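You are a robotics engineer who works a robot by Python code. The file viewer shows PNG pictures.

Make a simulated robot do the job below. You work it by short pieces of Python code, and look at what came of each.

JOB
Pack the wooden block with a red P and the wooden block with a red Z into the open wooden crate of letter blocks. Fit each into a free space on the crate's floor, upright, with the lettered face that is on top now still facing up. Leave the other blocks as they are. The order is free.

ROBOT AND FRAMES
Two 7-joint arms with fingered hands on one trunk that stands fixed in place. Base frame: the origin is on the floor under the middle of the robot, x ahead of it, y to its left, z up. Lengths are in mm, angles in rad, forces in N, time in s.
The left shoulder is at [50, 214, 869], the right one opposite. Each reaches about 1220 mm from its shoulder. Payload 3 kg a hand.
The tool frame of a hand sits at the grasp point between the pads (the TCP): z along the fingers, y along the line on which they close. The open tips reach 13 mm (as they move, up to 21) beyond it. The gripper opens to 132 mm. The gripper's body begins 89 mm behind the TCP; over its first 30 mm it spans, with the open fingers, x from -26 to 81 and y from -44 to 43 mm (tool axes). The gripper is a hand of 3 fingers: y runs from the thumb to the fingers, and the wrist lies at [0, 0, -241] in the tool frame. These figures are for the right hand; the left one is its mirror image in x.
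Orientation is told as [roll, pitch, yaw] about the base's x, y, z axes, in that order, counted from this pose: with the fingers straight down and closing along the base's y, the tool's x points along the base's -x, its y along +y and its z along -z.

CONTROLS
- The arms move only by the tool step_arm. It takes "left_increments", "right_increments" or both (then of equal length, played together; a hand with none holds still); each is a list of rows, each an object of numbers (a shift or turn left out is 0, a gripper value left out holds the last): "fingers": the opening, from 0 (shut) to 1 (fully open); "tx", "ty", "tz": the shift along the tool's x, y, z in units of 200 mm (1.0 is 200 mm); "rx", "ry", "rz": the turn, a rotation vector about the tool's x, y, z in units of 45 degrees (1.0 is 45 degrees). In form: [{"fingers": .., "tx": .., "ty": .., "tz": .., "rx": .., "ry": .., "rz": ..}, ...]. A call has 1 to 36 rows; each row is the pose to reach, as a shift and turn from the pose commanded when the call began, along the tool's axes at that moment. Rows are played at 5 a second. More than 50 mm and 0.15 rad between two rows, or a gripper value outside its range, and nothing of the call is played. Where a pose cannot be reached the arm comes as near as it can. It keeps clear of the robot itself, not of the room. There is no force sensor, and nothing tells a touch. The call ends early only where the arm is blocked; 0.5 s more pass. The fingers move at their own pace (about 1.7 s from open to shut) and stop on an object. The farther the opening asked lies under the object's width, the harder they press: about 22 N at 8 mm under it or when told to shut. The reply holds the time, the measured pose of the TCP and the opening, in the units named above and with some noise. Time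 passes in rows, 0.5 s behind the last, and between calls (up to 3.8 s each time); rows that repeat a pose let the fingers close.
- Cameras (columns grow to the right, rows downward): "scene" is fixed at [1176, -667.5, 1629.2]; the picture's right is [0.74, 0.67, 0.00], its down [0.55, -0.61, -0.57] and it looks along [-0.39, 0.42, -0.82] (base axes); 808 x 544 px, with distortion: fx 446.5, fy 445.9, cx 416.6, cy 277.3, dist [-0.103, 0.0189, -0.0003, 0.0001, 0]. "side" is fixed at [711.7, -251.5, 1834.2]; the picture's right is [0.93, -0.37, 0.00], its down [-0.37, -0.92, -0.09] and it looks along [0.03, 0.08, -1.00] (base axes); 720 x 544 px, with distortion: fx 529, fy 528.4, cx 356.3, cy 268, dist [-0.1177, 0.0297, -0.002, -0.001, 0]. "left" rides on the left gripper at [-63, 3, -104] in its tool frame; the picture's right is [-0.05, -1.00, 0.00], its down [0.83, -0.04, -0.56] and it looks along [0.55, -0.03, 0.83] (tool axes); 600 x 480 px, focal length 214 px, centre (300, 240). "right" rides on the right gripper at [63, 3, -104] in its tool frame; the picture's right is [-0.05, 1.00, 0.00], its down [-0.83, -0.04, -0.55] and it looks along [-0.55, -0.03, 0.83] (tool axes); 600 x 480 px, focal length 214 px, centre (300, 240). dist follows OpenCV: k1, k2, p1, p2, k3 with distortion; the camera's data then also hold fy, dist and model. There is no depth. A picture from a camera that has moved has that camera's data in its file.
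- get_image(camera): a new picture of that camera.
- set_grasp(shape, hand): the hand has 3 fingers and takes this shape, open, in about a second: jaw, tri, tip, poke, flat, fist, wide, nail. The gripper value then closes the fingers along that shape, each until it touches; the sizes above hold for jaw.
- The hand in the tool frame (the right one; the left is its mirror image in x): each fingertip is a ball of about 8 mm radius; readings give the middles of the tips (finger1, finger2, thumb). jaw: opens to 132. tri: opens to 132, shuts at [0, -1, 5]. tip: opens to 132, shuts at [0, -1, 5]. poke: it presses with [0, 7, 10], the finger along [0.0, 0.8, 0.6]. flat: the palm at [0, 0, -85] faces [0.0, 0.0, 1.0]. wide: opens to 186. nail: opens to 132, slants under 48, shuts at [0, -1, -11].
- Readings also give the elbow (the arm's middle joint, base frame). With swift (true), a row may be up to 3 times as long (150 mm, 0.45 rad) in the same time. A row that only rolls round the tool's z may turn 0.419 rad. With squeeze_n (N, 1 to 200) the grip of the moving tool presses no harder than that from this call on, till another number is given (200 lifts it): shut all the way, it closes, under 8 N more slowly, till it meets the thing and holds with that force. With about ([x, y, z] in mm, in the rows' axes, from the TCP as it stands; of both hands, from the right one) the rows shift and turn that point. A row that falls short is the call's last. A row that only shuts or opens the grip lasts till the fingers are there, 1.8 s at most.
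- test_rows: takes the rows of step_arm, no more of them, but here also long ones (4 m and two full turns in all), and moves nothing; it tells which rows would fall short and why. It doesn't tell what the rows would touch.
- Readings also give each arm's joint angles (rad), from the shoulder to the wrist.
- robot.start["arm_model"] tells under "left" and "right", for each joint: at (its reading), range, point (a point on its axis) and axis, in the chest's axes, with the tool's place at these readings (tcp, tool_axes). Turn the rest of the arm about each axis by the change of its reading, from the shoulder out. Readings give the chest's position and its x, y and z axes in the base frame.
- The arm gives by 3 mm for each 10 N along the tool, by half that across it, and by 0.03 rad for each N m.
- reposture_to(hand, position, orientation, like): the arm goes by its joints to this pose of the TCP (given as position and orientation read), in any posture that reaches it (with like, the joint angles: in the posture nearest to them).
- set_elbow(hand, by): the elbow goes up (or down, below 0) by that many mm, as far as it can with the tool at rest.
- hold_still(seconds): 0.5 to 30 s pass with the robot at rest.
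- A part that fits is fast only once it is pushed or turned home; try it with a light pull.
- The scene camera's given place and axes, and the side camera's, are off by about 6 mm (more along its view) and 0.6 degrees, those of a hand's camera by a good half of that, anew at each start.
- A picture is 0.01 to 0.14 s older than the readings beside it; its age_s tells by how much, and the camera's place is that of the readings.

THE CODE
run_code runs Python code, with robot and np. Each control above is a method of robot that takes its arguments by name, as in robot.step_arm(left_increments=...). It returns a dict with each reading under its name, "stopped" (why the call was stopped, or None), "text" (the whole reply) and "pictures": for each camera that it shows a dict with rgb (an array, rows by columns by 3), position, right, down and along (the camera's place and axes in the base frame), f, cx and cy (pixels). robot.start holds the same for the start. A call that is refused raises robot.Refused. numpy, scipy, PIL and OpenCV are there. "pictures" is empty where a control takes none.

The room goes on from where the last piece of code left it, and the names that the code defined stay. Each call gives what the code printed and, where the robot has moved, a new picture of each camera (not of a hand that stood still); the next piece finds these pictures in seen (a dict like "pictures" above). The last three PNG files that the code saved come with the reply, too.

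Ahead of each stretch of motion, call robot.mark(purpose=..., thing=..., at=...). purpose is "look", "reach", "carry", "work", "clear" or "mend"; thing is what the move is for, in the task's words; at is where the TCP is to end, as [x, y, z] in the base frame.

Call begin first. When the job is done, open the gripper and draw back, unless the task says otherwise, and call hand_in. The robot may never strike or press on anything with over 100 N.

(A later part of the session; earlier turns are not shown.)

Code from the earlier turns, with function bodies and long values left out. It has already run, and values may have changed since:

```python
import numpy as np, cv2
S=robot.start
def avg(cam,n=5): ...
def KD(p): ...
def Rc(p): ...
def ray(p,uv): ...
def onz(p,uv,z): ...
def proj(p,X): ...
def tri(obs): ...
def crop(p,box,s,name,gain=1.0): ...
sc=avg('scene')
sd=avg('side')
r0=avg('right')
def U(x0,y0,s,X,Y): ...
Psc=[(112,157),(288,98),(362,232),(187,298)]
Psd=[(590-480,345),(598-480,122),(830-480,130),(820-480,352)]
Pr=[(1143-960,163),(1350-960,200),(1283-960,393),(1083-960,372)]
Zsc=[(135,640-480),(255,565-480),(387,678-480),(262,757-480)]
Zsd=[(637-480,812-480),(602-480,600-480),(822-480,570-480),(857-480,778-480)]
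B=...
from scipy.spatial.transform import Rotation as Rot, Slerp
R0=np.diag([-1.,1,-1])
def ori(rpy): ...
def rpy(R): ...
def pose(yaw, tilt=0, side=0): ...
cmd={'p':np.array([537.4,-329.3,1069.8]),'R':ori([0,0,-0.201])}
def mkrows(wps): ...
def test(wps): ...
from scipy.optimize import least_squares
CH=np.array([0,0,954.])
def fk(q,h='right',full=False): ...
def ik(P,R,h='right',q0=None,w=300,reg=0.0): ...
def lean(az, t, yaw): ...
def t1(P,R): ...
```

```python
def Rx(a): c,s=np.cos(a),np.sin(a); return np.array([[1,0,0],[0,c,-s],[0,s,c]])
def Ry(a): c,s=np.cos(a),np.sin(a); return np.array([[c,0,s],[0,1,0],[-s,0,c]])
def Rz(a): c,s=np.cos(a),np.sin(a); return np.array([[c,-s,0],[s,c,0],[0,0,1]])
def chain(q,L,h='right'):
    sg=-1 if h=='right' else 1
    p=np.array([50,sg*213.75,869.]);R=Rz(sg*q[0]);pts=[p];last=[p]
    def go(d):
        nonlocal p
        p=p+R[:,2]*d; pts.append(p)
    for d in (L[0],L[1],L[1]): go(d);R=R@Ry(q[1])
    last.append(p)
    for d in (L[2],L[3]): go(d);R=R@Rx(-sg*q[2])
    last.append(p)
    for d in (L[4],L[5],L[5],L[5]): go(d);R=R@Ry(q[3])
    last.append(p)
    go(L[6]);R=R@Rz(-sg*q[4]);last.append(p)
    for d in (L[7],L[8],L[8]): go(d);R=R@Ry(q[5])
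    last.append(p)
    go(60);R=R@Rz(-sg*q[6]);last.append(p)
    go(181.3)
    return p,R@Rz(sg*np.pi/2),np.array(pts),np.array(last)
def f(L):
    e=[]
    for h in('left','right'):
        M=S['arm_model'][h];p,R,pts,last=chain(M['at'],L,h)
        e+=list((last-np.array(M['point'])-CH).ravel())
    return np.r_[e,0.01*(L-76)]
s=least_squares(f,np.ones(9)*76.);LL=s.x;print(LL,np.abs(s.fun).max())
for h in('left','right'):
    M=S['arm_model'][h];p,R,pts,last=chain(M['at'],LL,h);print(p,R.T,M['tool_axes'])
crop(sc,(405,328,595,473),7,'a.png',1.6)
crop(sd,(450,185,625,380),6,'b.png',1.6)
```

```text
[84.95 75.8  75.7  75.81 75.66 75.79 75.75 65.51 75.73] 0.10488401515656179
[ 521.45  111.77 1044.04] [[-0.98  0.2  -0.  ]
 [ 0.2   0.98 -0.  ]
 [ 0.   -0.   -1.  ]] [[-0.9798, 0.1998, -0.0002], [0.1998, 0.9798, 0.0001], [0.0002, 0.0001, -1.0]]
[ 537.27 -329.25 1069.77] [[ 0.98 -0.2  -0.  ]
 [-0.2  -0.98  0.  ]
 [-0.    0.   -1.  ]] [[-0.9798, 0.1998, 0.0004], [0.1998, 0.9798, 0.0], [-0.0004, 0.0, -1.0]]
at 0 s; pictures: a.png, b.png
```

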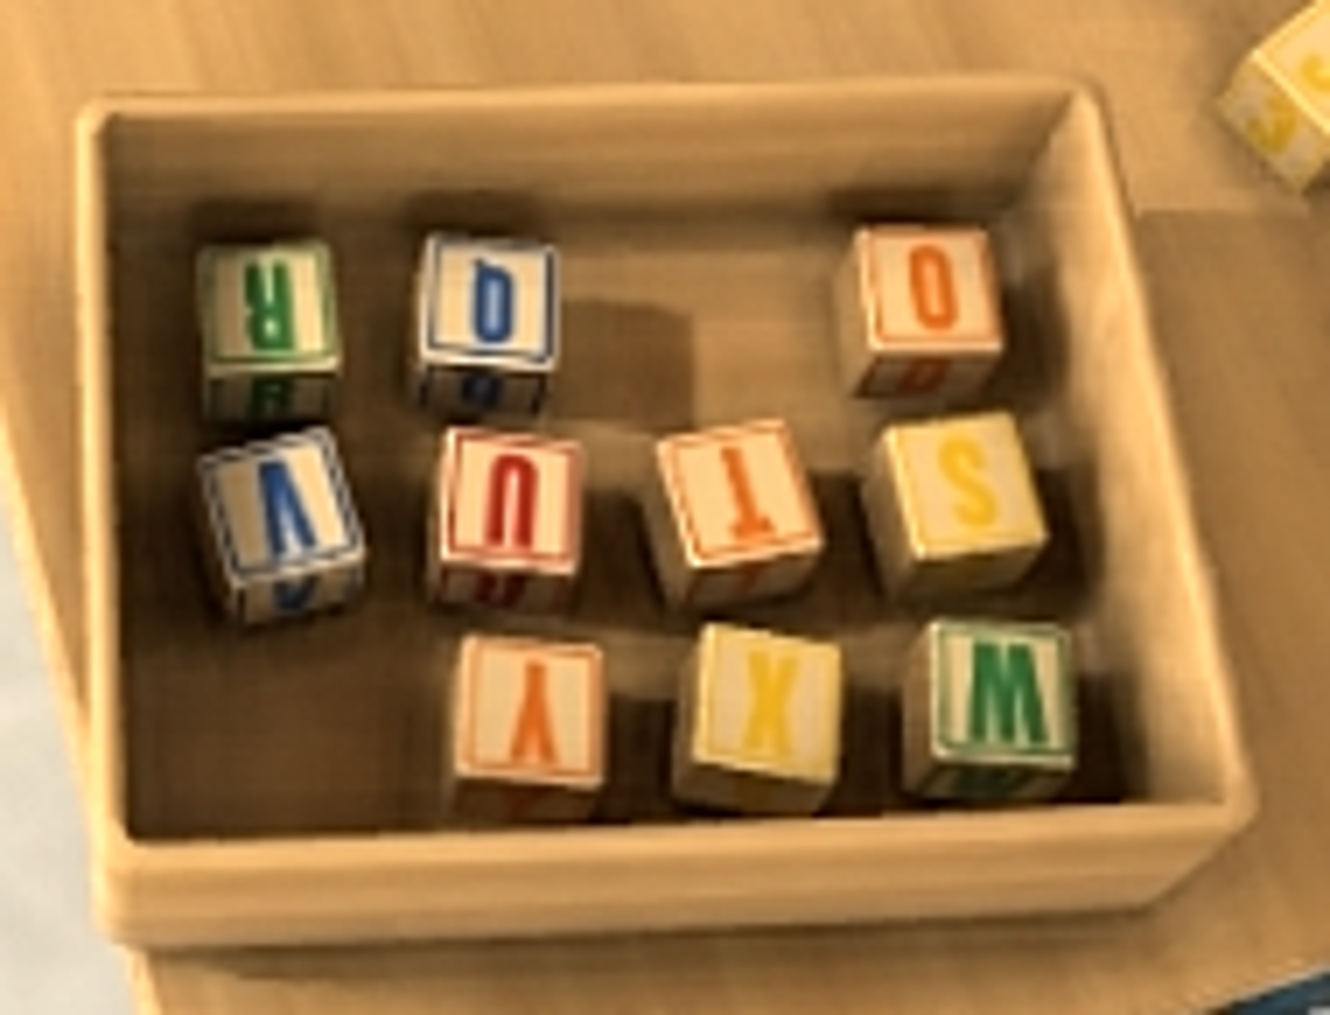

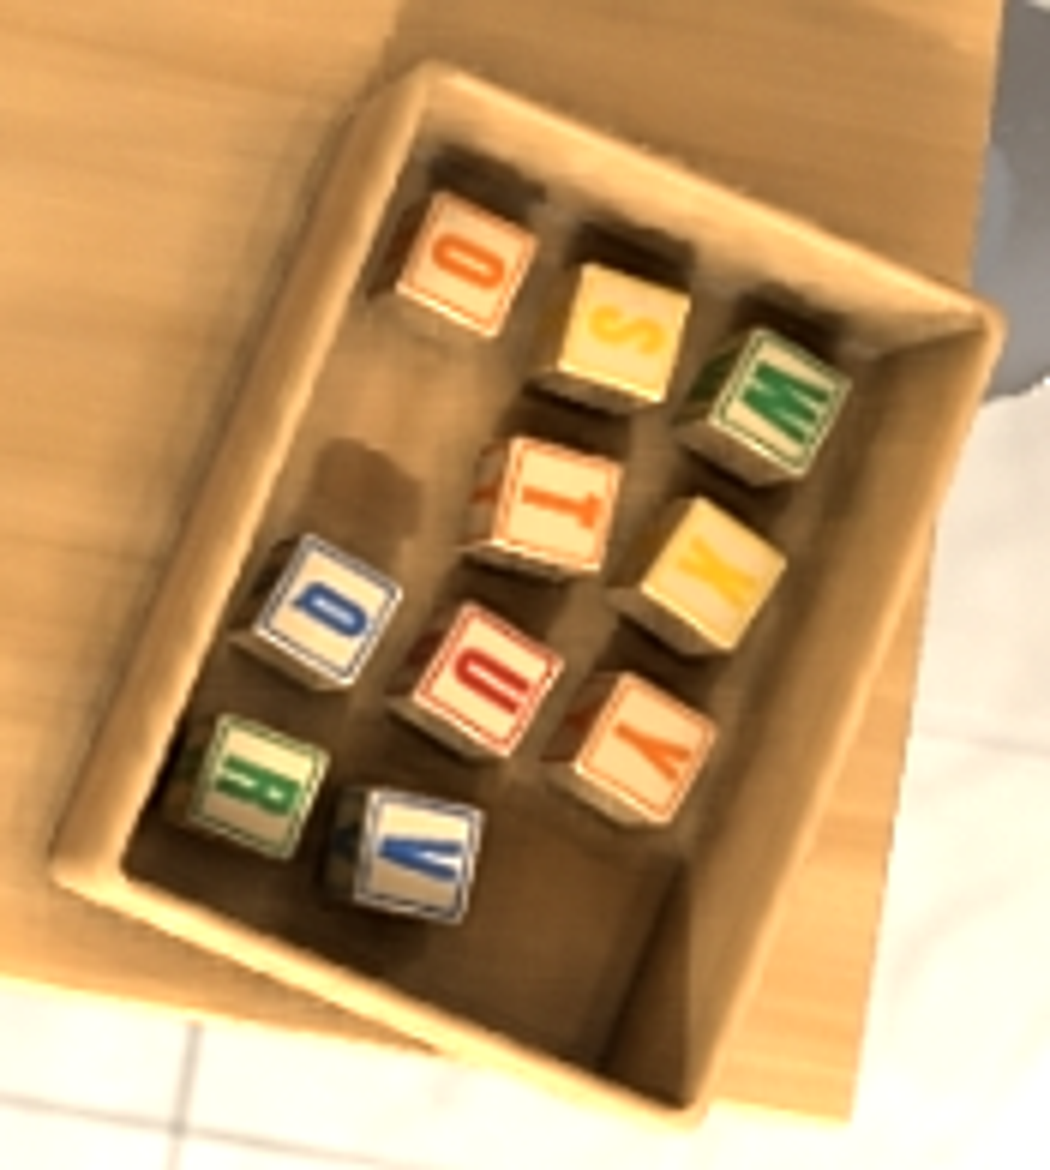

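```python
def FK(q,h='right'):
    p,R,pts,last=chain(q,LL,h)
    return p,(R@Rz(np.pi) if h=='right' else R),pts
RG=np.array(S['arm_model']['right']['range'])
def IK(P,R,q0=None,w=500,reg=0.5):
    q0=np.clip(np.array(S['arm_model']['right']['at'] if q0 is None else q0),RG[:,0]+1e-4,RG[:,1]-1e-4)
    def f(q):
        p,r,_=FK(q); return np.r_[p-P,w*Rot.from_matrix(r@R.T).as_rotvec(),reg*(q-q0)]
    s=least_squares(f,q0,bounds=(RG[:,0],RG[:,1])); e=f(s.x)
    return s.x,np.linalg.norm(e[:3]),np.linalg.norm(e[3:6])/w
def corr(p,c):
    # c: 3 shift (mm, camera axes), 3 rot (rad, camera axes)
    R=Rc(p); q=dict(p); q['position']=np.array(p['position'])+R.T@c[:3]
    R2=Rot.from_rotvec(c[3:]).as_matrix()@R; q['right'],q['down'],q['along']=R2; return q
A=lambda X,Y:U(405,328,7,X,Y); Bq=lambda X,Y:U(450,185,6,X,Y); C=lambda X,Y:U(270,260,6,X,Y)
sgn=dict(R=(-1,-1),O=(1,-1),W=(1,1),F=(-1,1))
cobs=[('sc','it','R',A(106,117)),('sc','it','O',A(1078,92)),('sc','it','W',A(1220,800)),('sc','it','F',A(128,843)),
('sc','ot','R',A(76,98)),('sc','ot','O',A(1097,70)),('sc','ot','W',A(1264,824)),('sc','ot','F',A(88,875)),('sc','ib','O',A(1005,218)),('sc','ob','F',A(105,950)),('sc','ob','W',A(1152,907)),
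('sd','it','R',Bq(122,878)),('sd','it','O',Bq(432,90)),('sd','it','W',Bq(985,330)),('sd','it','F',Bq(688,1105)),('sd','ot','O',Bq(420,53)),('sd','ot','W',Bq(1012,312)),('sd','ot','F',Bq(700,1132)),('sd','ib','W',Bq(878,355)),('sd','ob','R',Bq(46,875)),('sd','ob','O',Bq(345,115)),
('r0','ob','R',C(307,85)),('r0','ob','O',C(765,295)),('r0','it','R',C(322,240)),('r0','it','F',C(82,482)),('r0','it','W',C(533,632)),('r0','ot','F',C(64,480)),('r0','ot','W',C(538,647)),('r0','ot','O',C(824,442))]
# top corners in order (-u,-v),(+u,-v),(+u,+v),(-u,+v)
bl={'R':([(198,243),(328,238),(343,366),(206,372)],[(188,826),(218,708),(332,740),(298,862)]),
'Q':([(426,232),(559,236),(558,368),(420,362)],[(252,632),(306,530),(406,585),(352,688)]),
'O':([(856,226),(988,224),(1004,350),(866,354)],[(393,292),(443,188),(543,236),(497,342)]),
'V':([(195,453),(328,422),(367,555),(228,587)],[(352,903),(368,785),(487,800),(468,925)]),
'U':([(446,424),(583,434),(580,570),(440,562)],[(410,698),(468,598),(568,658),(510,760)]),
'T':([(657,438),(788,417),(826,548),(692,572)],[(490,548),(510,432),(626,450),(604,570)]),
'S':([(882,426),(1012,410),(1048,540),(914,560)],[(560,378),(580,260),(692,283),(672,402)]),
'Y':([(460,634),(602,642),(606,788),(460,778)],[(568,772),(622,668),(720,726),(668,828)]),
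'X':([(705,621),(840,644),(838,787),(697,762)],[(636,590),(697,492),(790,558),(728,655)]),
'W':([(932,619),(1070,622),(1077,765),(934,760)],[(712,425),(760,324),(856,380),(806,478)])}
loose={'P':[('sc',[U(368,250,12,*a) for a in Psc]),('sd',[U(325,295,12,*a) for a in Psd]),('r0',[U(338,178,12,*a) for a in Pr])],
'Z':[('sc',[U(508,232,12,*a) for a in Zsc]),('sd',[U(368,132,12,*a) for a in Zsd])]}
cams0=dict(sc=sc,sd=sd,r0=r0)
def sq(x,y,a,s,z,order):
    return np.array([[x,y,z]+Rz(a)@np.array([i*s/2,j*s/2,0]) for i,j in order])
o1=[(-1,-1),(1,-1),(1,1),(-1,1)]; o2=[(-1,-1),(-1,1),(1,1),(1,-1)]
def cpt(g,kind,c):
    cx,cy,a,hu,hv,w,z0,z1,z2=g[:9]; su,sv=sgn[c]; e=w if kind[0]=='o' else 0
    z={'it':z2,'ot':z2,'ib':z1,'ob':z0}[kind]
    return np.array([cx,cy,z])+Rz(a)@np.array([su*(hu+e),-sv*(hv+e),0])
tipobs=[('sc',[537.4,-329.1,1069.8]+ori([0,0,-.201])@np.array([-0.3,-75.3,3.7]),U(220,60,7,262,785)),('sc',[537.4,-329.1,1069.8]+ori([0,0,-.201])@np.array([-12.1,73.8,5]),U(220,60,7,782,590))]
def res(x):
    g=x[:10]; s=g[9]; cs={k:corr(cams0[k],x[10+6*i:16+6*i]) for i,k in enumerate(cams0)}; e=[]
    for cam,kind,c,uv in cobs: e+=list((proj(cs[cam],cpt(g,kind,c))[0]-uv)/0.9)
    i=28
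    for k,(a,b) in bl.items():
        X=sq(*x[i:i+3],s,g[7]+s,o2); i+=3
        e+=list(((proj(cs['sc'],X)-[A(*t) for t in a])/0.5).ravel())+list(((proj(cs['sd'],X)-[Bq(*t) for t in b])/0.5).ravel())
        if B[k][2]: e+=list((proj(cs['r0'],X.mean(0))[0]-C(*B[k][2]))/0.6)
    for k,ob in loose.items():
        X=sq(*x[i:i+3],s,g[6]+s,o2); i+=3
        for cam,uv in ob: e+=list(((proj(cs[cam],X)-uv)/0.4).ravel())
    for cam,X,uv in tipobs: e+=list((proj(cs[cam],X)[0]-uv)/1.2)
    for j,sg in enumerate((1,1,0.55)): e+=list(x[10+6*j:16+6*j]/(sg*np.array([3.5,3.5,6,.006,.006,.006])))
    return np.array(e)
x0=[1079,-334,np.radians(44),145,103,10,711,719,800,39]+[0]*18
for k in bl:
    X=tri([(sc,U(400,320,5,*B[k][0])),(sd,U(440,180,5,*B[k][1]))])[0]; x0+=[X[0],X[1],np.radians(-46)]
x0+=[687,-239,np.radians(-23),908,48,np.radians(-13)]
s=least_squares(res,np.array(x0,float),x_scale='jac',loss='soft_l1');X0=s.x
print('rms',np.sqrt(np.mean(s.fun**2)));print(X0[:10],np.degrees(X0[2]));print(X0[10:28].reshape(3,6)*[1,1,1,57.3,57.3,57.3])
G=X0[:10];uh=Rz(G[2])[:,0];vh=-Rz(G[2])[:,1]
blk={}
for i,k in enumerate(list(bl)+['P','Z']):
    x,y,a=X0[28+3*i:31+3*i];d=np.array([x-G[0],y-G[1],0]);blk[k]=(x,y,a)
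    print(k,round(x,1),round(y,1),round(np.degrees(a),1),' u,v from inner R corner',round(d@uh+G[3],1),round(d@vh+G[4],1))
print(s.fun[:58].reshape(-1,2).T)
```

```text
rms 0.9460599897843585
[1076.59 -337.59    0.77  142.51  102.67    7.5   713.35  725.09  806.98
   39.89] 44.32764092736449
[[ -2.65   0.07   4.6   -0.11   0.15   0.36]
 [ -1.92  -0.32 -11.12   0.     0.11  -0.48]
 [ -0.79   0.33   0.96  -0.03   0.01   0.05]]
R 965.4 -360.2 -42.2  u,v from inner R corner 47.2 41.1
Q 1012.3 -314.2 -51.7  u,v from inner R corner 112.9 41.0
O 1106.8 -223.5 -48.4  u,v from inner R corner 243.9 42.2
V 1007.3 -403.5 -33.4  u,v from inner R corner 46.9 101.5
U 1054.7 -357.7 -53.2  u,v from inner R corner 112.8 101.7
T 1102.4 -312.0 -36.7  u,v from inner R corner 178.9 102.4
S 1149.2 -266.6 -38.6  u,v from inner R corner 244.1 102.6
Y 1096.4 -401.6 -51.5  u,v from inner R corner 112.0 162.3
X 1144.0 -355.9 -56.9  u,v from inner R corner 178.0 162.9
W 1191.6 -310.2 -51.9  u,v from inner R corner 243.9 163.5
P 684.0 -240.1 -23.7  u,v from inner R corner -70.3 -241.4
Z 904.6 47.0 -13.1  u,v from inner R corner 288.2 -292.7
[[-0.13 -0.74  0.9   0.47  0.41 -0.64 -0.68  2.3  -0.02 -0.78  0.45  0.07
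   0.96 -0.08 -0.19  0.87 -0.1  -0.2   0.17 -1.18  0.43 -1.48 -1.69 -0.24
   0.54 -0.43  0.08 -1.04  0.76]
 [ 0.68  0.07 -0.61  0.01  0.11 -0.17 -0.08 -0.2  -1.19  0.59  0.17 -1.6
  -1.   -1.07  0.7   0.52  0.16  1.19  0.22 -0.31 -0.27 -2.5  -1.65  0.16
  -0.41 -0.13  0.49 -1.19  0.47]]
at 0 s; pictures: none, as the robot has not moved
```

```python
Rt=ori([-0.001,0.001,-0.201]);Pt=np.array([537.4,-329.1,1069.8])
def onx(p,uv,x,Pt,Rt):
    o,d=ray(p,uv);o=Rt.T@(o-Pt);d=Rt.T@d;return o+d*(x-o[0])/d[0]
for n,uv,x in[('thPIP',(130,281),10),('thDIP',(150,237),9),('thtip',(170,229),0),('f1PIP',(517,251),22),('f1DIP',(476,203),21),('f1tip',(445,199),12),('f2tip',(429,235),-12),('thbase',(150,440),8),('f1base',(500,425),18)]:
    print(n,onx(r0,uv,x,Pt,Rt))
print(proj(r0,Pt+np.array([[11.6,74.5,4.7],[-12.1,73.8,5.0],[-0.3,-75.3,3.7]])@Rt.T))
def cr(u,v,z,G=None):
    G=X0[:10] if G is None else G
    return np.array([G[0],G[1],z])+Rz(G[2])@np.array([u-G[3],-(v-G[4]),0])
print(cr(179,41.5,750),cr(47,163,750))
def minlean(P,az):
    for t in range(0,91,2):
        q,e,er=IK(P,lean(az,t,0),q0=[0,.3,0,.1,0,.3,-1.5],reg=0.05)
        if e<0.5 and er<0.003: return t,q
    return None
for nm,P in(('s1',cr(179,50,752)),('s2',cr(47,160,752))):
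    for az in(224,210,195,180,165,150,134):
        print(nm,az,minlean(P,az))
crop(r0,(0,160,600,480),2,'a.png',2.2)
```

```text
thPIP [ 10.   -63.46 -44.85]
thDIP [  9.  -75.8 -12.1]
thtip [  0.   -81.14  11.34]
f1PIP [ 22.    65.91 -51.3 ]
f1DIP [ 21.    78.27 -15.5 ]
f1tip [12.   81.78  9.82]
f2tip [-12.    79.73  10.03]
thbase [  8.   -30.23 -89.32]
f1base [ 18.    32.87 -90.64]
[[436.44 204.07]
 [423.2  240.02]
 [173.37 235.62]]
[1059.95 -268.34  750.  ] [1050.42 -447.49  750.  ]
s1 224 None
s1 210 None
s1 195 (52, array([ 0.19,  0.62, -0.02, -0.08,  0.45,  0.26, -1.91]))
s1 180 (48, array([ 0.12,  0.57, -0.03, -0.01,  0.07,  0.21, -1.67]))
s1 165 (50, array([-0.13,  0.59,  0.09, -0.03, -0.24,  0.22, -1.47]))
s1 150 (62, array([-0.18,  0.65,  0.05, -0.08, -0.81,  0.25, -1.09]))
s1 134 None
s2 224 None
s2 210 None
s2 195 None
s2 180 (52, array([ 0.33,  0.62, -0.02, -0.08,  0.33,  0.25, -2.01]))
s2 165 (50, array([ 0.19,  0.58,  0.02, -0.02, -0.04,  0.2 , -1.77]))
s2 150 (54, array([ 0.12,  0.62,  0.01, -0.07, -0.48,  0.24, -1.48]))
s2 134 None
at 0 s; pictures: a.png
```

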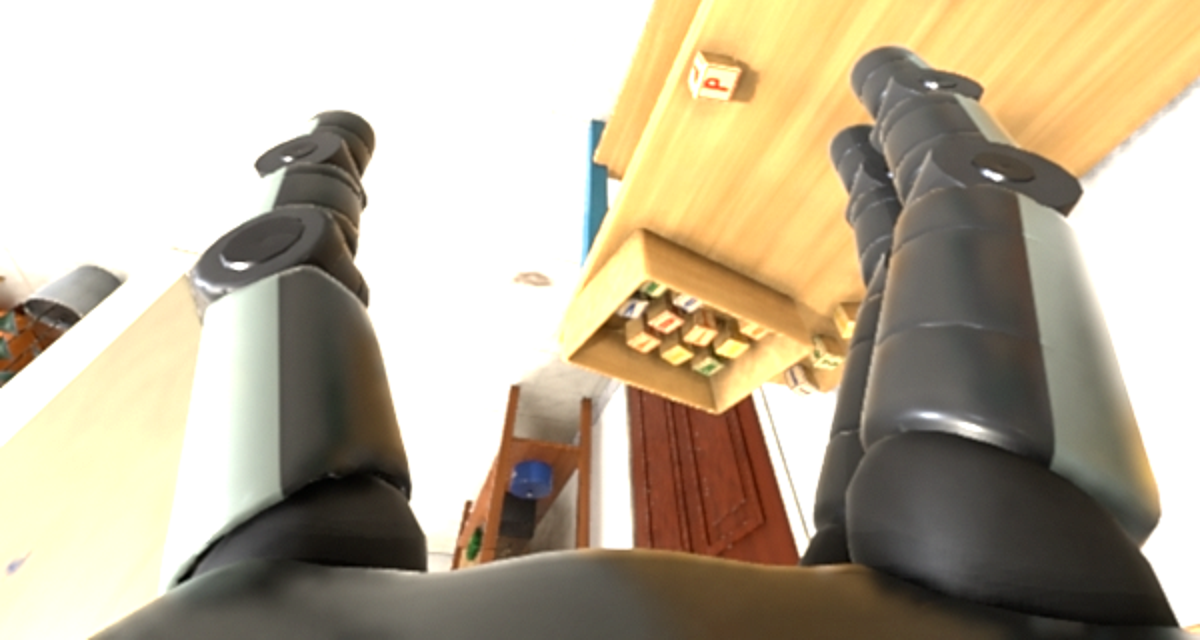

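```python
SC=corr(sc,X0[10:16]);SD=corr(sd,X0[16:22])
ZT=X0[6]
edge=[onz(SD,uv,ZT) for uv in [U(300,110,5,0,1057),U(300,110,5,700,1180),Bq(0,980),Bq(850,1118),(100,283)]]
print(np.array(edge))
print('keyboard',onz(SD,(283,208),735),onz(SD,(270,282),735),'4',onz(SD,(476,151),753))
print('shelf',tri([(SC,(617,212)),(SD,(541,113))]))
for z in (750,800,860):
  for t in (0,5,10,20,30):
    lo,hi=600,1100
    for i in range(10):
        m=(lo+hi)/2; q,e,er=IK(np.array([50+m,-214,z]),pose(0,t),q0=[0,.3,0,.1,0,.5,-1.5],reg=0.02)
        if e<0.3 and er<0.002: lo=m;qq=q
        else: hi=m
    print(z,t,round(lo),qq)
for u in (140,160,175):
  for th,al in((20,20),(25,20),(25,25),(30,20),(30,25),(35,20),(35,25),(25,30),(30,30)):
    q,e,er=IK(cr(u,-4,785),pose(44.3,th,al),q0=[0,.3,0,.1,0,.5,-2.2],reg=0.02); print(u,th,al,q,round(e,1),round(er,3))
```

```text
[[ 590.49 -217.21  713.35]
 [ 846.49 -380.07  713.35]
 [ 864.36 -392.99  713.35]
 [1131.62 -561.61  713.35]
 [ 210.74   27.34  713.35]]
keyboard [649.21  19.82 735.  ] [ 565.13 -116.91  735.  ] 4 [1076.66  -26.18  753.  ]
shelf (array([1075.21,  -80.47, 1103.26]), [1.4, 1.4])
750 0 812 [ 0.    0.57 -0.   -0.1  -0.    0.62 -1.57]
750 5 837 [ 0.    0.57  0.   -0.1   0.    0.58 -1.57]
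750 10 862 [ 0.    0.56 -0.   -0.09 -0.    0.54 -1.57]
750 20 911 [ 0.    0.58  0.   -0.09  0.    0.48 -1.57]
750 30 956 [ 0.    0.58  0.   -0.08  0.    0.4  -1.57]
800 0 808 [ 0.    0.54 -0.   -0.1  -0.    0.64 -1.57]
800 5 833 [ 0.    0.54  0.   -0.1   0.    0.61 -1.57]
800 10 859 [ 0.    0.54 -0.   -0.09 -0.    0.57 -1.57]
800 20 909 [ 0.    0.55 -0.   -0.09  0.    0.5  -1.57]
800 30 955 [ 0.    0.56 -0.   -0.08 -0.    0.42 -1.57]
860 0 798 [ 0.    0.51 -0.   -0.1   0.    0.66 -1.57]
860 5 825 [ 0.    0.52  0.   -0.1   0.    0.64 -1.57]
860 10 850 [ 0.    0.52  0.   -0.1   0.    0.6  -1.57]
860 20 902 [ 0.    0.52  0.   -0.09  0.    0.53 -1.57]
860 30 950 [ 0.    0.53 -0.   -0.08 -0.    0.45 -1.57]
140 20 20 [ 0.05  0.57  0.   -0.09  0.01  0.43 -2.34] 3.8 0.004
140 25 20 [ 0.08  0.51 -0.    0.02  0.09  0.33 -2.37] 0.0 0.0
140 25 25 [ 0.05  0.48  0.    0.08 -0.01  0.26 -2.29] 0.0 0.0
140 30 20 [ 0.12  0.48 -0.02  0.08  0.2   0.26 -2.43] 0.0 0.0
140 30 25 [ 0.08  0.46 -0.01  0.12  0.1   0.2  -2.35] 0.0 0.0
140 35 20 [ 0.19  0.46 -0.05  0.12  0.35  0.21 -2.53] 0.0 0.0
140 35 25 [ 0.15  0.45 -0.04  0.15  0.27  0.16 -2.46] 0.0 0.0
140 25 30 [-0.01  0.46  0.02  0.12 -0.15  0.21 -2.17] 0.0 0.0
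140 30 30 [ 0.02  0.45  0.02  0.15 -0.06  0.16 -2.21] 0.0 0.0
160 20 20 [ 0.04  0.57 -0.   -0.09 -0.    0.43 -2.32] 14.7 0.015
160 25 20 [ 0.05  0.57  0.   -0.08  0.07  0.4  -2.33] 2.8 0.003
160 25 25 [ 0.03  0.51  0.    0.02 -0.02  0.3  -2.27] 0.0 0.0
160 30 20 [ 0.11  0.51 -0.02  0.02  0.16  0.3  -2.38] 0.0 0.0
160 30 25 [ 0.06  0.48 -0.01  0.08  0.07  0.23 -2.31] 0.0 0.0
160 35 20 [ 0.18  0.49 -0.05  0.08  0.28  0.24 -2.45] 0.0 0.0
160 35 25 [ 0.13  0.47 -0.04  0.12  0.2   0.18 -2.38] 0.0 0.0
160 25 30 [-0.03  0.49  0.02  0.08 -0.15  0.24 -2.17] 0.0 0.0
160 30 30 [-0.01  0.47  0.02  0.12 -0.07  0.18 -2.19] 0.0 0.0
175 20 20 [ 0.02  0.57 -0.   -0.09 -0.01  0.42 -2.3 ] 23.0 0.023
175 25 20 [ 0.04  0.57  0.   -0.08  0.06  0.4  -2.32] 11.1 0.011
175 25 25 [ 0.02  0.57 -0.   -0.07 -0.03  0.37 -2.26] 0.0 0.0
175 30 20 [ 0.08  0.56 -0.01 -0.06  0.13  0.36 -2.34] 0.0 0.0
175 30 25 [ 0.05  0.51 -0.01  0.04  0.05  0.26 -2.28] 0.0 0.0
175 35 20 [ 0.16  0.51 -0.05  0.04  0.24  0.27 -2.4 ] 0.0 0.0
175 35 25 [ 0.11  0.48 -0.03  0.09  0.16  0.2  -2.34] 0.0 0.0
175 25 30 [-0.04  0.51  0.02  0.03 -0.14  0.27 -2.16] 0.0 0.0
175 30 30 [-0.02  0.49  0.02  0.09 -0.08  0.21 -2.18] 0.0 0.0
at 0 s; pictures: none, as the robot has not moved
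```

```python
E0=np.array([590.5,-217.2,0]);mh=np.array([0.537,0.843,0])
def crate_pose(yawdeg,gap,k):
    a=np.radians(yawdeg);u=Rz(a)[:,0];v=-Rz(a)[:,1]
    c=np.array([*blk['P'][:2],0])+gap*v+k*u+150.5*u+110.5*v
    g=G.copy();g[0],g[1],g[2]=c[0],c[1],a;return g
G1=crate_pose(64,46,-36);print(G1)
def twist(Ga,Gb,s):
    da=Gb[2]-Ga[2];Rr=Rz(da)[:2,:2]
    pole=np.linalg.solve(np.eye(2)-Rr,Gb[:2]-Rr@Ga[:2])
    g=Ga.copy();g[:2]=pole+Rz(da*s)[:2,:2]@(Ga[:2]-pole);g[2]=Ga[2]+da*s;return g
for s_ in np.linspace(0,1,5):
    g=twist(G,G1,s_);print(s_,[round(float((cr(u,v,0,g)-E0)@mh)) for u,v in((-8,-8),(-8,213),(293,-8),(293,213))],cr(293,-8,0,g)[:2],cr(293,213,0,g)[:2])
for nm,P,R in(('s1',cr(179,43,755,G1),pose(-26,0)),('s1h',cr(179,43,860,G1),pose(-26,0)),('s1h5',cr(179,43,860,G1),pose(-26,4)),('s2',cr(47,163,755,G1),pose(-26,22)),('s2h',cr(47,163,860,G1),pose(-26,22))):
    print(nm,P,IK(P,R,q0=[0,.3,0,.1,0,.5,-1.5],reg=0.02))
SH=np.array([1075,-80,1095.])
def shelfclr(q):
    pts=FK(q)[2];pts=np.vstack([np.linspace(a,b,5) for a,b in zip(pts[:-1],pts[1:])])
    d=-(pts-SH)@mh;h=SH[2]-pts[:,2]
    c=np.hypot(np.maximum(d,0),np.maximum(h,0));i=c.argmin();return round(c[i]),pts[i]
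for yaw,t,sd_ in((-13,20,0),(-13,23,0),(-13,26,0),(-13,30,0),(-13,35,0),(77,25,0),(77,35,0),(77,45,0)):
  for z in (742,775):
    q,e,er=IK(np.array([904.6,47,z]),pose(yaw,t,sd_),q0=[-.2,.3,0,.1,0,.5,-1.5],reg=0.02);print(yaw,t,z,q,round(e,1),shelfclr(q))
```

```text
[ 874.81 -205.84    1.12  142.51  102.67    7.5   713.35  725.09  806.98
   39.89]
0.0 [38, -12, 331, 281] [1106.91 -153.27] [1261.33 -311.36]
0.25 [35, 3, 333, 301] [1044.99 -112.02] [1212.4 -256.3]
0.5 [28, 15, 328, 315] [979.76 -76.24] [1158.92 -205.63]
0.75 [16, 22, 317, 323] [911.7  -46.19] [1101.3  -159.74]
1.0 [0, 25, 299, 324] [841.32 -22.07] [1039.95 -118.95]
s1 [ 837.18 -146.89  755.  ] (array([-0.13,  0.48,  0.03,  0.05, -0.01,  0.51, -1.05]), np.float64(3.6265804098385977e-07), np.float64(8.91474633119822e-10))
s1h [ 837.18 -146.89  860.  ] (array([-0.13,  0.46,  0.03, -0.01, -0.01,  0.6 , -1.05]), np.float64(6.92541051614939e-07), np.float64(1.1087469784455592e-09))
s1h5 [ 837.18 -146.89  860.  ] (array([-0.12,  0.42,  0.01,  0.07, -0.04,  0.52, -1.02]), np.float64(3.3658488998028125e-07), np.float64(9.121601043108031e-10))
s2 [ 887.17 -318.14  755.  ] (array([ 0.01,  0.41,  0.05,  0.18, -0.22,  0.27, -1.1 ]), np.float64(5.662032010138729e-07), np.float64(1.8428382208920086e-09))
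s2h [ 887.17 -318.14  860.  ] (array([ 0.04,  0.37,  0.02,  0.16, -0.18,  0.34, -1.13]), np.float64(4.067010352977298e-07), np.float64(1.3086471751307656e-09))
-13 20 742 [-0.41  0.55  0.03 -0.04 -0.19  0.45 -0.98] 0.0 (85, array([ 772.06,   58.58, 1023.23]))
-13 20 775 [-0.4   0.54  0.02 -0.05 -0.19  0.48 -0.99] 0.0 (62, array([ 770.92,   58.22, 1055.07]))
-13 23 742 [-0.44  0.51  0.04  0.03 -0.24  0.39 -0.93] 0.0 (89, array([ 761.74,   62.45, 1019.81]))
-13 23 775 [-0.41  0.49  0.02  0.03 -0.24  0.4  -0.93] 0.0 (65, array([ 760.89,   61.98, 1051.96]))
-13 26 742 [-0.45  0.49  0.04  0.08 -0.3   0.34 -0.87] 0.0 (95, array([ 734.65,   61.69, 1024.01]))
-13 26 775 [-0.41  0.47  0.01  0.08 -0.3   0.35 -0.87] 0.0 (71, array([ 749.84,   65.25, 1046.94]))
-13 30 742 [-0.46  0.47  0.04  0.12 -0.4   0.29 -0.76] 0.0 (103, array([ 720.24,   66.06, 1016.66]))
-13 30 775 [-0.38  0.45 -0.02  0.12 -0.38  0.3  -0.76] 0.0 (80, array([ 735.  ,   69.23, 1038.76]))
-13 35 742 [-0.31  0.45 -0.08  0.16 -0.53  0.24 -0.55] 0.0 (116, array([ 688.08,   65.26, 1016.45]))
-13 35 775 [-0.26  0.43 -0.12  0.16 -0.48  0.26 -0.57] 0.0 (93, array([ 716.66,   73.47, 1026.47]))
77 25 742 [-0.17  0.58  0.02 -0.09  0.41  0.52 -2.74] 20.5 (164, array([833.68, -72.36, 986.  ]))
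77 25 775 [-0.17  0.57  0.02 -0.09  0.41  0.54 -2.72] 20.8 (142, array([855.48, -56.48, 991.99]))
77 35 742 [-0.12  0.59  0.03 -0.08  0.59  0.5  -2.82] 9.2 (198, array([861.82, -88.93, 939.62]))
77 35 775 [-0.12  0.58  0.03 -0.08  0.59  0.51 -2.8 ] 8.8 (173, array([862.3 , -88.93, 972.21]))
77 45 742 [-0.08  0.61  0.03 -0.08  0.78  0.48 -2.92] 1.7 (234, array([ 864.13, -119.32,  912.71]))
77 45 775 [-0.08  0.59  0.03 -0.08  0.77  0.49 -2.89] 0.2 (208, array([ 865.92, -119.26,  945.62]))
at 0 s; pictures: none, as the robot has not moved
```

```python
from math import comb
def bez(pts,s):
    n=len(pts)-1;return sum(comb(n,i)*s**i*(1-s)**(n-i)*np.array(p,float) for i,p in enumerate(pts))
def slerp(Ra,Rb,s): return Ra@Rot.from_rotvec(s*Rot.from_matrix(Ra.T@Rb).as_rotvec()).as_matrix()
def sm(s,a=0,b=1): t=np.clip((s-a)/(b-a),0,1);return t*t*(3-2*t)
def sample(fn,vmax=42,wmax=0.125,ramp=3,nmin=1):
    # fn(s)->(p,R,g); even pacing with eased ends
    ss=np.linspace(0,1,401);W=[fn(s) for s in ss]
    c=np.r_[0,np.cumsum([max(np.linalg.norm(b[0]-a[0])/vmax,Rot.from_matrix(a[1].T@b[1]).magnitude()/wmax,1e-9) for a,b in zip(W[:-1],W[1:])])]
    n=nmin
    while True:
        w=np.array([min(1,(i+1)/(ramp+1),(n-i)/(ramp+1)) for i in range(n)])
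        if w.sum()>=c[-1]: break
        n+=1
    t=np.cumsum(w)/w.sum()*c[-1]
    return [fn(float(s)) for s in np.interp(t,c,ss)]
last={}
def show(r):
    print('stopped',r['stopped'],'t',r['t'],'pos',r['right_position'],'cmd',cmd['p'],'gap',r['right_finger_gap'])
    print(' ori err',Rot.from_matrix(ori(r['right_orientation'])@cmd['R'].T).as_rotvec().round(3).tolist(),'tips',r['right_fingertips'],'q',r['right_joint angles'])
def play(wps,**kw):
    r=robot.step_arm(right_increments=mkrows(wps),**kw)
    cmd['p']=np.array(wps[-1][0],float);cmd['R']=wps[-1][1];last.clear();last.update(r);show(r)
    if r['stopped']: print(r['text'])
    return r
Rg=pose(np.degrees(G[2]),32,26)
Pg=cr(168,-4,784)-7*Rg[:,2]
Ppre=Pg+[0,0,62]
p0,Ra=cmd['p'].copy(),cmd['R'].copy()
wps=sample(lambda s:(bez([p0,(800,-280,1010),Ppre+[-50,0,60],Ppre],s),slerp(Ra,Rg,sm(s,0,0.92)),1-(1-40/132)*sm(s,0,.7)))
print(len(wps),Ppre,Pg);tt=test(wps);print(tt)
if tt.startswith('every'):
    robot.mark(purpose='reach',thing='open wooden crate of letter blocks',at=[float(x) for x in Pg])
    r=play(wps)
```

```text
17 [1015.75 -243.61  851.34] [1015.75 -243.61  789.34]
every row is in reach
right fingertips at the last pose, as now bent (base frame): [[977.0, -191.0, 813.0], [992.0, -177.0, 826.0], [1053.0, -304.0, 876.0]]
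stopped None t 3.9 pos [1016.2, -242.5, 851.0] cmd [1015.75 -243.61  851.34] gap 39.8
 ori err [-0.003, 0.004, -0.006] tips [[12.0, 27.5, 4.9], [-11.7, 27.1, 5.0], [0.2, -28.9, 3.8]] q [-0.103, 0.454, 0.103, 0.084, 0.066, 0.25, -2.354]
at 4 s; pictures: scene, right, side
```

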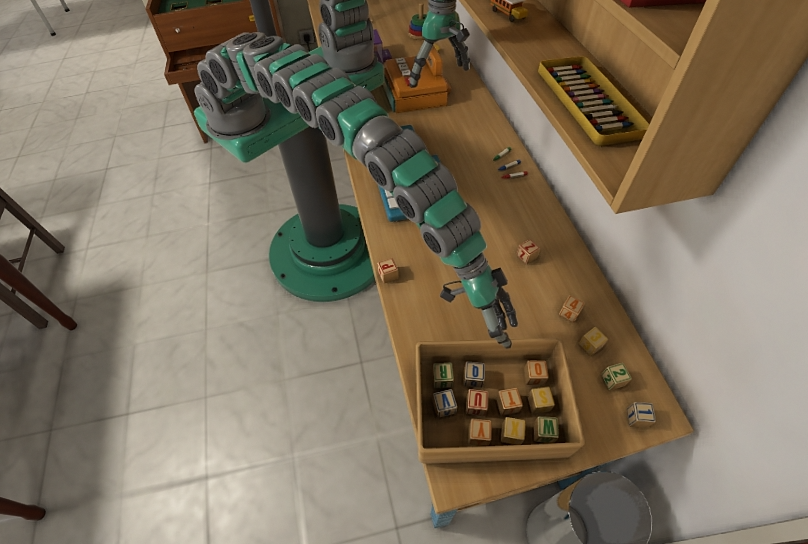

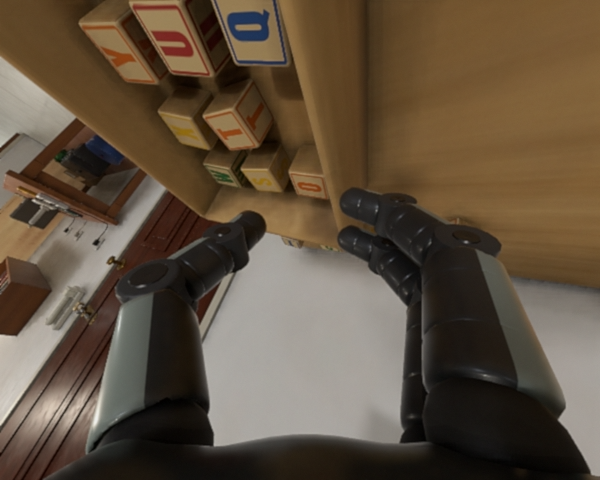

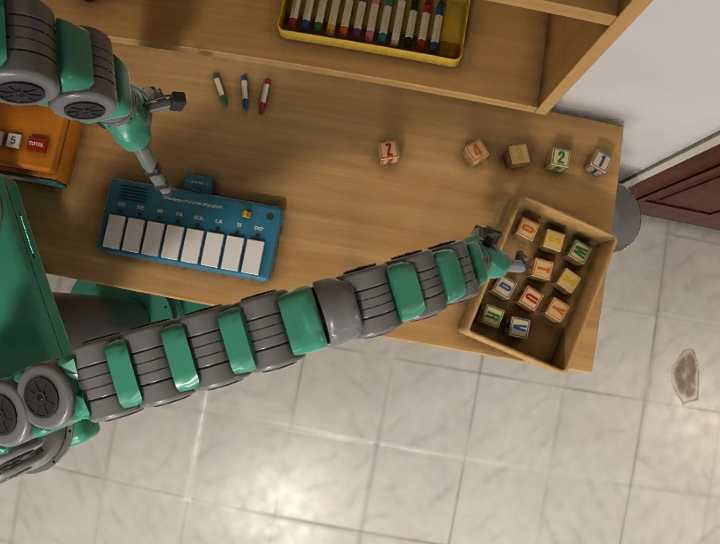

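```python
from PIL import ImageDraw
def toolpose(r): return np.array(r['right_position'],float),ori(r['right_orientation'])
def avgh(n=5):
    rs=[robot.get_image(camera='right') for i in range(n)];ps=[r['pictures']['right'] for r in rs]
    p=dict(ps[-1]);p['rgb']=np.mean([q['rgb'].astype(float) for q in ps],0).round().astype(np.uint8)
    for k in('position','right','down','along'):p[k]=np.mean([q[k] for q in ps],0)
    return p
r1=avgh();sc1=avg('scene');sd1=avg('side');Pt1,Rt1=toolpose(last)
print(robot.get_image(camera='right')['text'])
for n,uv,x in[('thPIP',(147,275),10),('thDIP',(222,231),9),('f1PIP',(465,237),22),('f1DIP',(400,199),21)]:
    print(n,onx(r1,uv,x,Pt1,Rt1))
def overlay(p,polys,s=2,box=None,gain=1.5,name='a.png'):
    box=box or (0,0,p['rgb'].shape[1],p['rgb'].shape[0]);im=crop(p,box,s,None,gain);d=ImageDraw.Draw(im)
    for X,col in polys:
        X=np.array(X);X=np.vstack([np.linspace(a,b,12) for a,b in zip(X,np.roll(X,-1,0))])
        ok=((X-p['position'])@np.array(p['along']))>15;uv=(proj(p,X)-box[:2])*s
        for i in range(len(X)-1):
            if ok[i] and ok[i+1]: d.line([tuple(uv[i]),tuple(uv[i+1])],fill=col)
    if name: im.save(name)
    return im
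def crate_polys(g,uvb):
    L,W,w=2*g[3],2*g[4],g[5]
    ps=[([cr(u,v,g[8],g) for u,v in((0,0),(L,0),(L,W),(0,W))],'cyan'),([cr(u,v,g[8],g) for u,v in((-w,-w),(L+w,-w),(L+w,W+w),(-w,W+w))],'cyan'),([cr(u,v,g[6],g) for u,v in((-w,-w),(L+w,-w),(L+w,W+w),(-w,W+w))],'magenta'),([cr(u,v,g[7],g) for u,v in((0,0),(L,0),(L,W),(0,W))],'blue')]
    for k,(u,v,a) in uvb.items():
        c=cr(u,v,0,g);ps.append((sq(c[0],c[1],a+g[2],g[9],g[7]+g[9],o2),'lime'))
    return ps
def touv(x,y,g): 
    d=Rz(g[2]).T@np.array([x-g[0],y-g[1],0]);return d[0]+g[3],-d[1]+g[4]
UVB={k:(*touv(*blk[k][:2],G),blk[k][2]-G[2]) for k in bl}
overlay(r1,crate_polys(G,UVB),3,(60,0,520,330),1.8)
crop(r1,(60,0,520,330),3,'b.png',1.8)
crop(sc1,(430,250,540,360),8,'c.png',1.6)
```

```text
taken
thPIP [ 10.   -58.38 -42.22]
thDIP [  9.   -39.37  -9.63]
f1PIP [ 22.    57.03 -42.73]
f1DIP [21.   49.26 -7.13]
at 4 s; pictures: a.png, b.png, c.png
```

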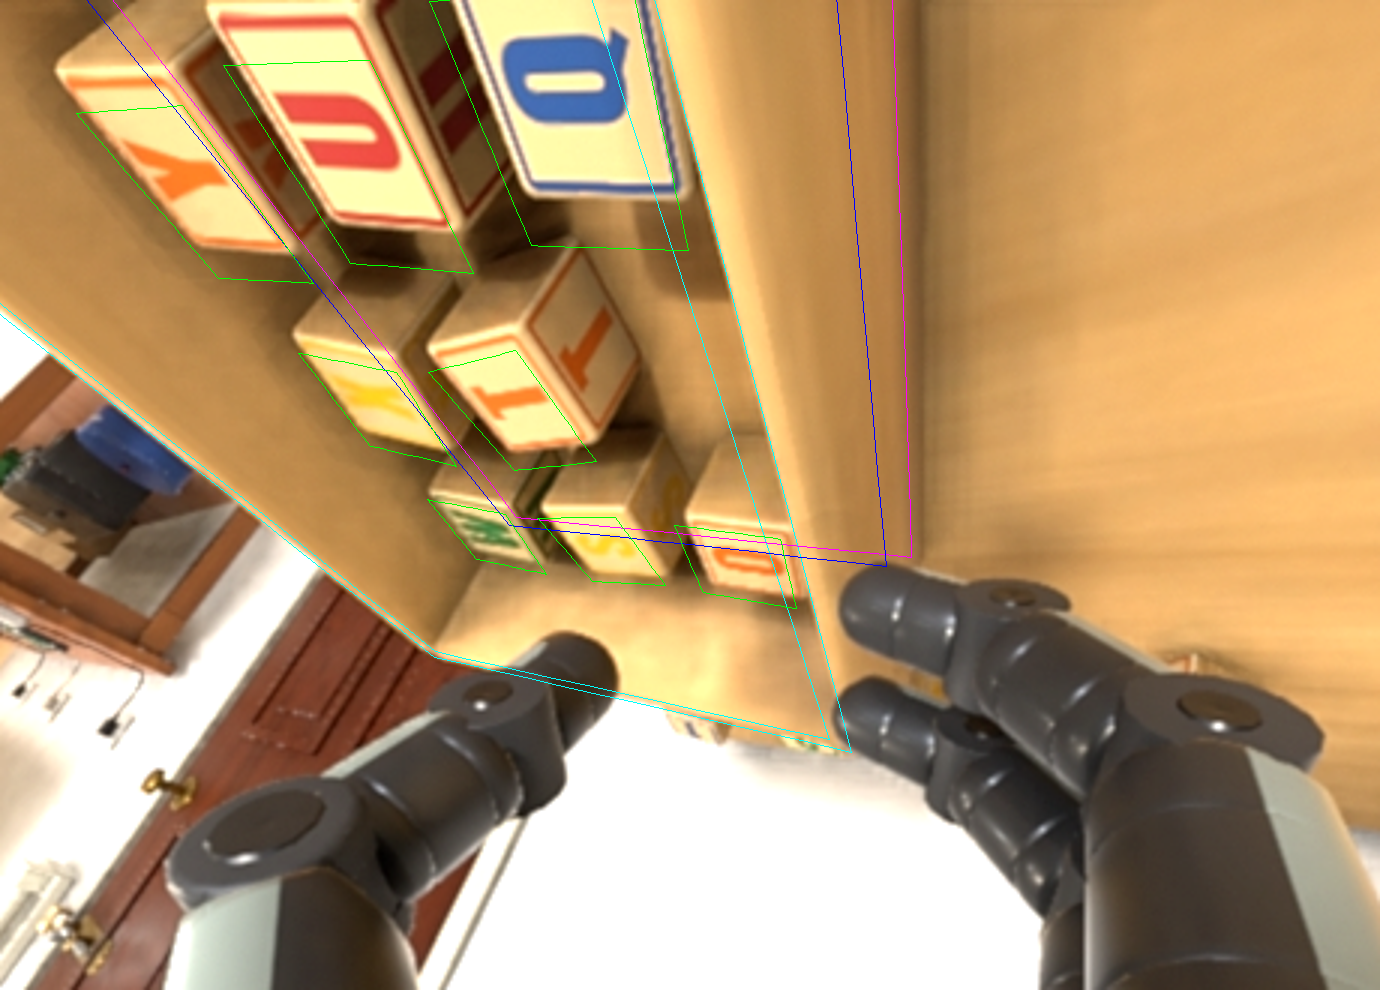

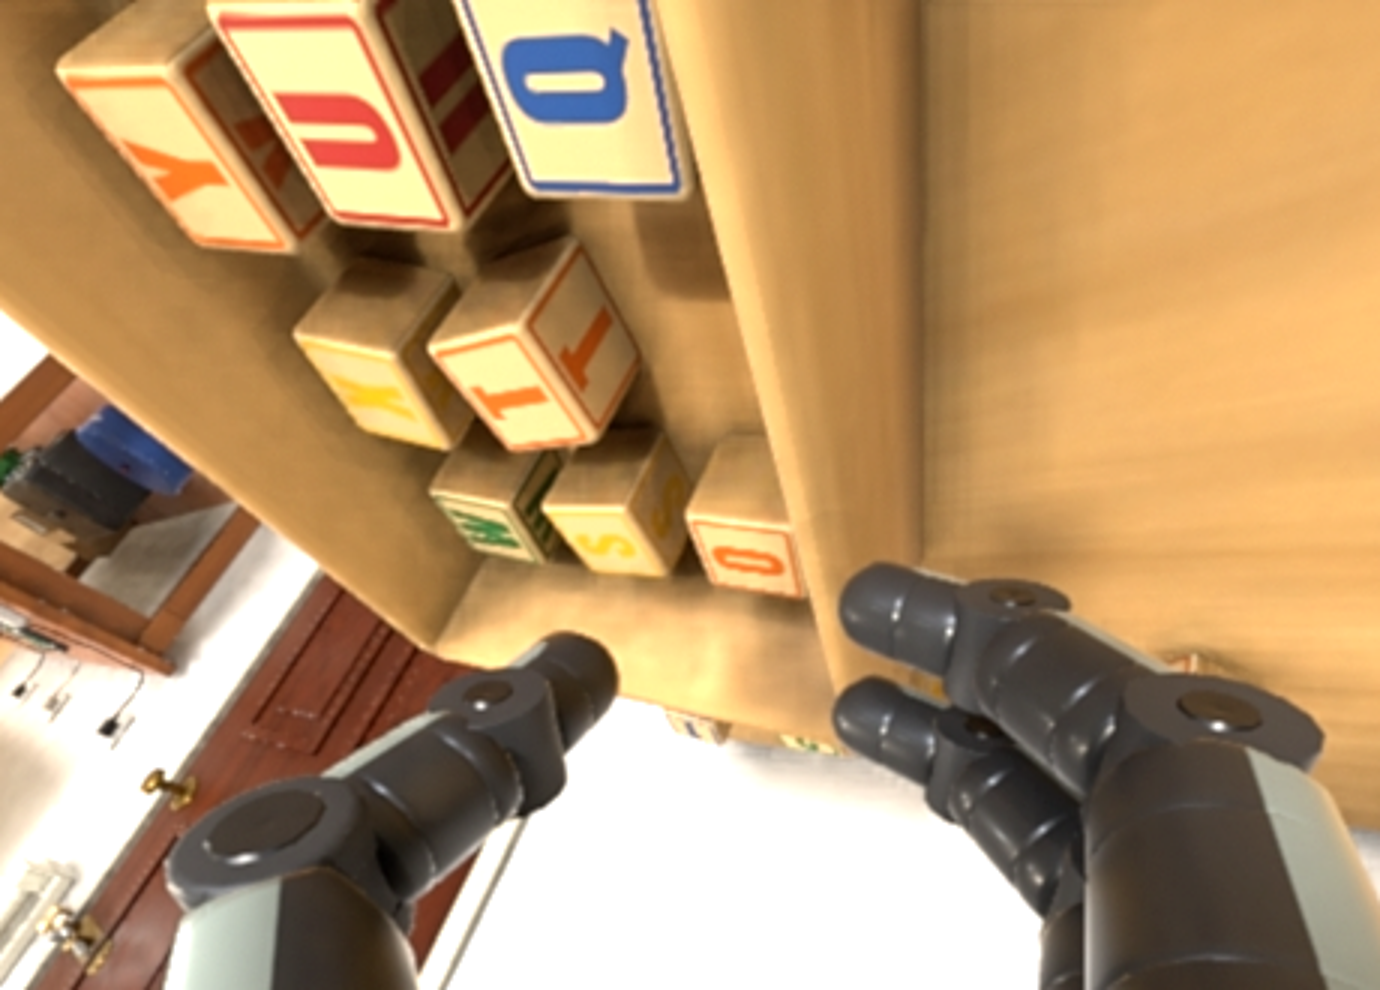

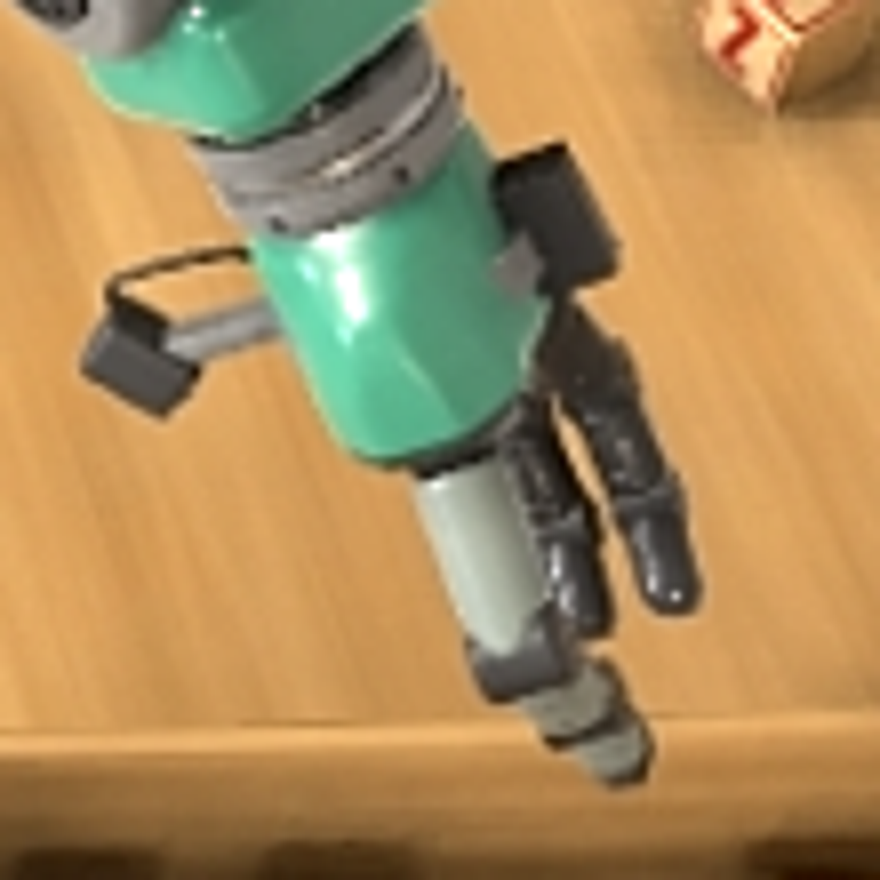

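```python
D=lambda X,Y:U(60,0,3,X,Y)
# (cam, block, corner index in order (-u,-v),(+u,-v),(+u,+v),(-u,+v), top?, uv)
hobs=[]
for k,l in dict(Q=[None,(695,200),(526,197),None],U=[None,(467,234),(332,224),(203,3)],Y=[(176,66),(300,254),(196,246),(54,70)],T=[(522,320),(600,443),(508,453),(425,346)],X=[(395,352),(455,452),(362,432),(291,331)],O=[(793,527),(810,601),(712,587),(684,513)],S=[(627,508),(672,578),(590,573),(540,508)],W=[(508,502),(547,565),(470,548),(427,490)]).items():
    for i,t in enumerate(l):
        if t: hobs.append(('r1',k,i,1,D(*t)))
hobs+=[('r1','T',0,0,D(575,235)),('r1','T',1,0,D(645,358))]
cobs2=cobs+[('r1','it','W',D(433,648)),('r1','ob','O',D(922,555))]
lobs=[('r1','it','R','O',D(660,0)),('r1','it','R','O',D(745,345)),('r1','it','R','O',D(830,665)),('r1','ob','R','O',D(918,10)),('r1','ob','R','O',D(921,300)),('r1','ot','F','W',D(0,310)),('r1','ot','F','W',D(300,550))]
def lres(p,Xa,Xb,uv):
    o,d=ray(p,uv);n=np.cross(Xa-o,Xb-o);return p['f']*(n@d)/np.linalg.norm(n)
names=list(bl)+['P','Z']
def res2(x):
    g=x[:10];s=g[9];cs={k:corr(cams0[k],x[10+6*i:16+6*i]) for i,k in enumerate(cams0)};cs['r1']=corr(r1,x[22:28]+x[64:70])
    e=[]
    for cam,k,i,top,uv in hobs:
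        j=28+3*names.index(k);X=sq(*x[j:j+3],s,g[7]+s*top,o2)[i];e+=list((proj(cs[cam],X)[0]-uv)/0.8)
    for cam,kind,c,uv in cobs2[-2:]: e+=list((proj(cs[cam],cpt(g,kind,c))[0]-uv)/1.5)
    for cam,kind,a,b,uv in lobs: e.append(lres(cs[cam],cpt(g,kind,a),cpt(g,kind,b),uv)/1.5)
    return np.r_[e,x[64:70]/np.array([.5,.5,.5,.002,.002,.002]),res(x[:64])]
s=least_squares(res2,np.r_[X0,np.zeros(6)],x_scale='jac',loss='soft_l1');X1=s.x
print('rms',np.sqrt(np.mean(s.fun**2)));print(X1[:10],np.degrees(X1[2]));print(np.r_[X1[10:28],X1[64:70]].reshape(4,6)*[1,1,1,57.3,57.3,57.3])
print(s.fun[:2*len(hobs)+11])
G=X1[:10].copy()
for i,k in enumerate(names):
    x,y,a=X1[28+3*i:31+3*i];blk[k]=(x,y,a);print(k,round(x,1),round(y,1),round(np.degrees(a),1),np.array(touv(x,y,G)))
UVB={k:(*touv(*blk[k][:2],G),blk[k][2]-G[2]) for k in bl}
overlay(corr(r1,X1[22:28]+X1[64:70]),crate_polys(G,UVB),3,(60,0,520,330),1.8)
```

```text
rms 1.0293706363728785
[1069.18 -337.76    0.77  140.97  102.07    7.02  717.72  726.91  806.99
   39.04] 44.32125466435121
[[-4.73  0.9  15.02 -0.3   0.26  0.32]
 [-2.71  1.28 -0.01  0.1   0.19 -0.48]
 [-1.49  1.02  4.68 -0.25 -0.04  0.02]
 [-0.02  0.11  0.11 -0.07 -0.   -0.03]]
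[ 0.56  0.58  1.03  0.56  0.42  0.37  2.82  0.55 -0.63  0.09 -3.51 -1.66
  1.43  0.62  2.59  1.12 -0.61 -0.84 -2.3   1.54 -0.63  0.34  1.7   0.05
 -0.22  0.53 -0.78 -0.   -0.57 -0.12  1.04 -0.48 -0.14  0.2   0.2  -0.44
 -0.76 -0.45 -0.08 -1.04 -0.51 -0.04 -2.08 -0.96 -0.71 -0.31  1.93 -0.06
  0.07 -0.72 -1.22  0.44 -0.19  0.5   2.01  1.17 -0.62 -0.7   1.7  -1.53
  0.76 -0.23  0.   -0.35  0.61 -0.38 -1.12 -0.42 -0.66  0.47  0.37  0.49
  0.57]
R 959.4 -360.2 -42.2 [46.73 41.43]
Q 1005.6 -315.5 -52.5 [110.97  41.72]
O 1099.2 -224.6 -48.2 [241.49  42.08]
V 1000.8 -403.1 -33.3 [ 46.38 101.05]
U 1047.4 -358.2 -54.0 [111.12 101.5 ]
T 1094.8 -312.9 -37.7 [176.61 102.18]
S 1141.0 -267.4 -39.8 [241.5  101.94]
Y 1089.3 -400.9 -52.9 [111.21 161.29]
X 1136.0 -355.7 -57.5 [176.2 161.6]
W 1182.9 -310.9 -52.4 [241.1  162.28]
P 681.3 -242.0 -23.7 [ -69.57 -237.45]
Z 898.9 41.3 -13.1 [ 283.99 -288.1 ]
at 4 s; pictures: a.png
```

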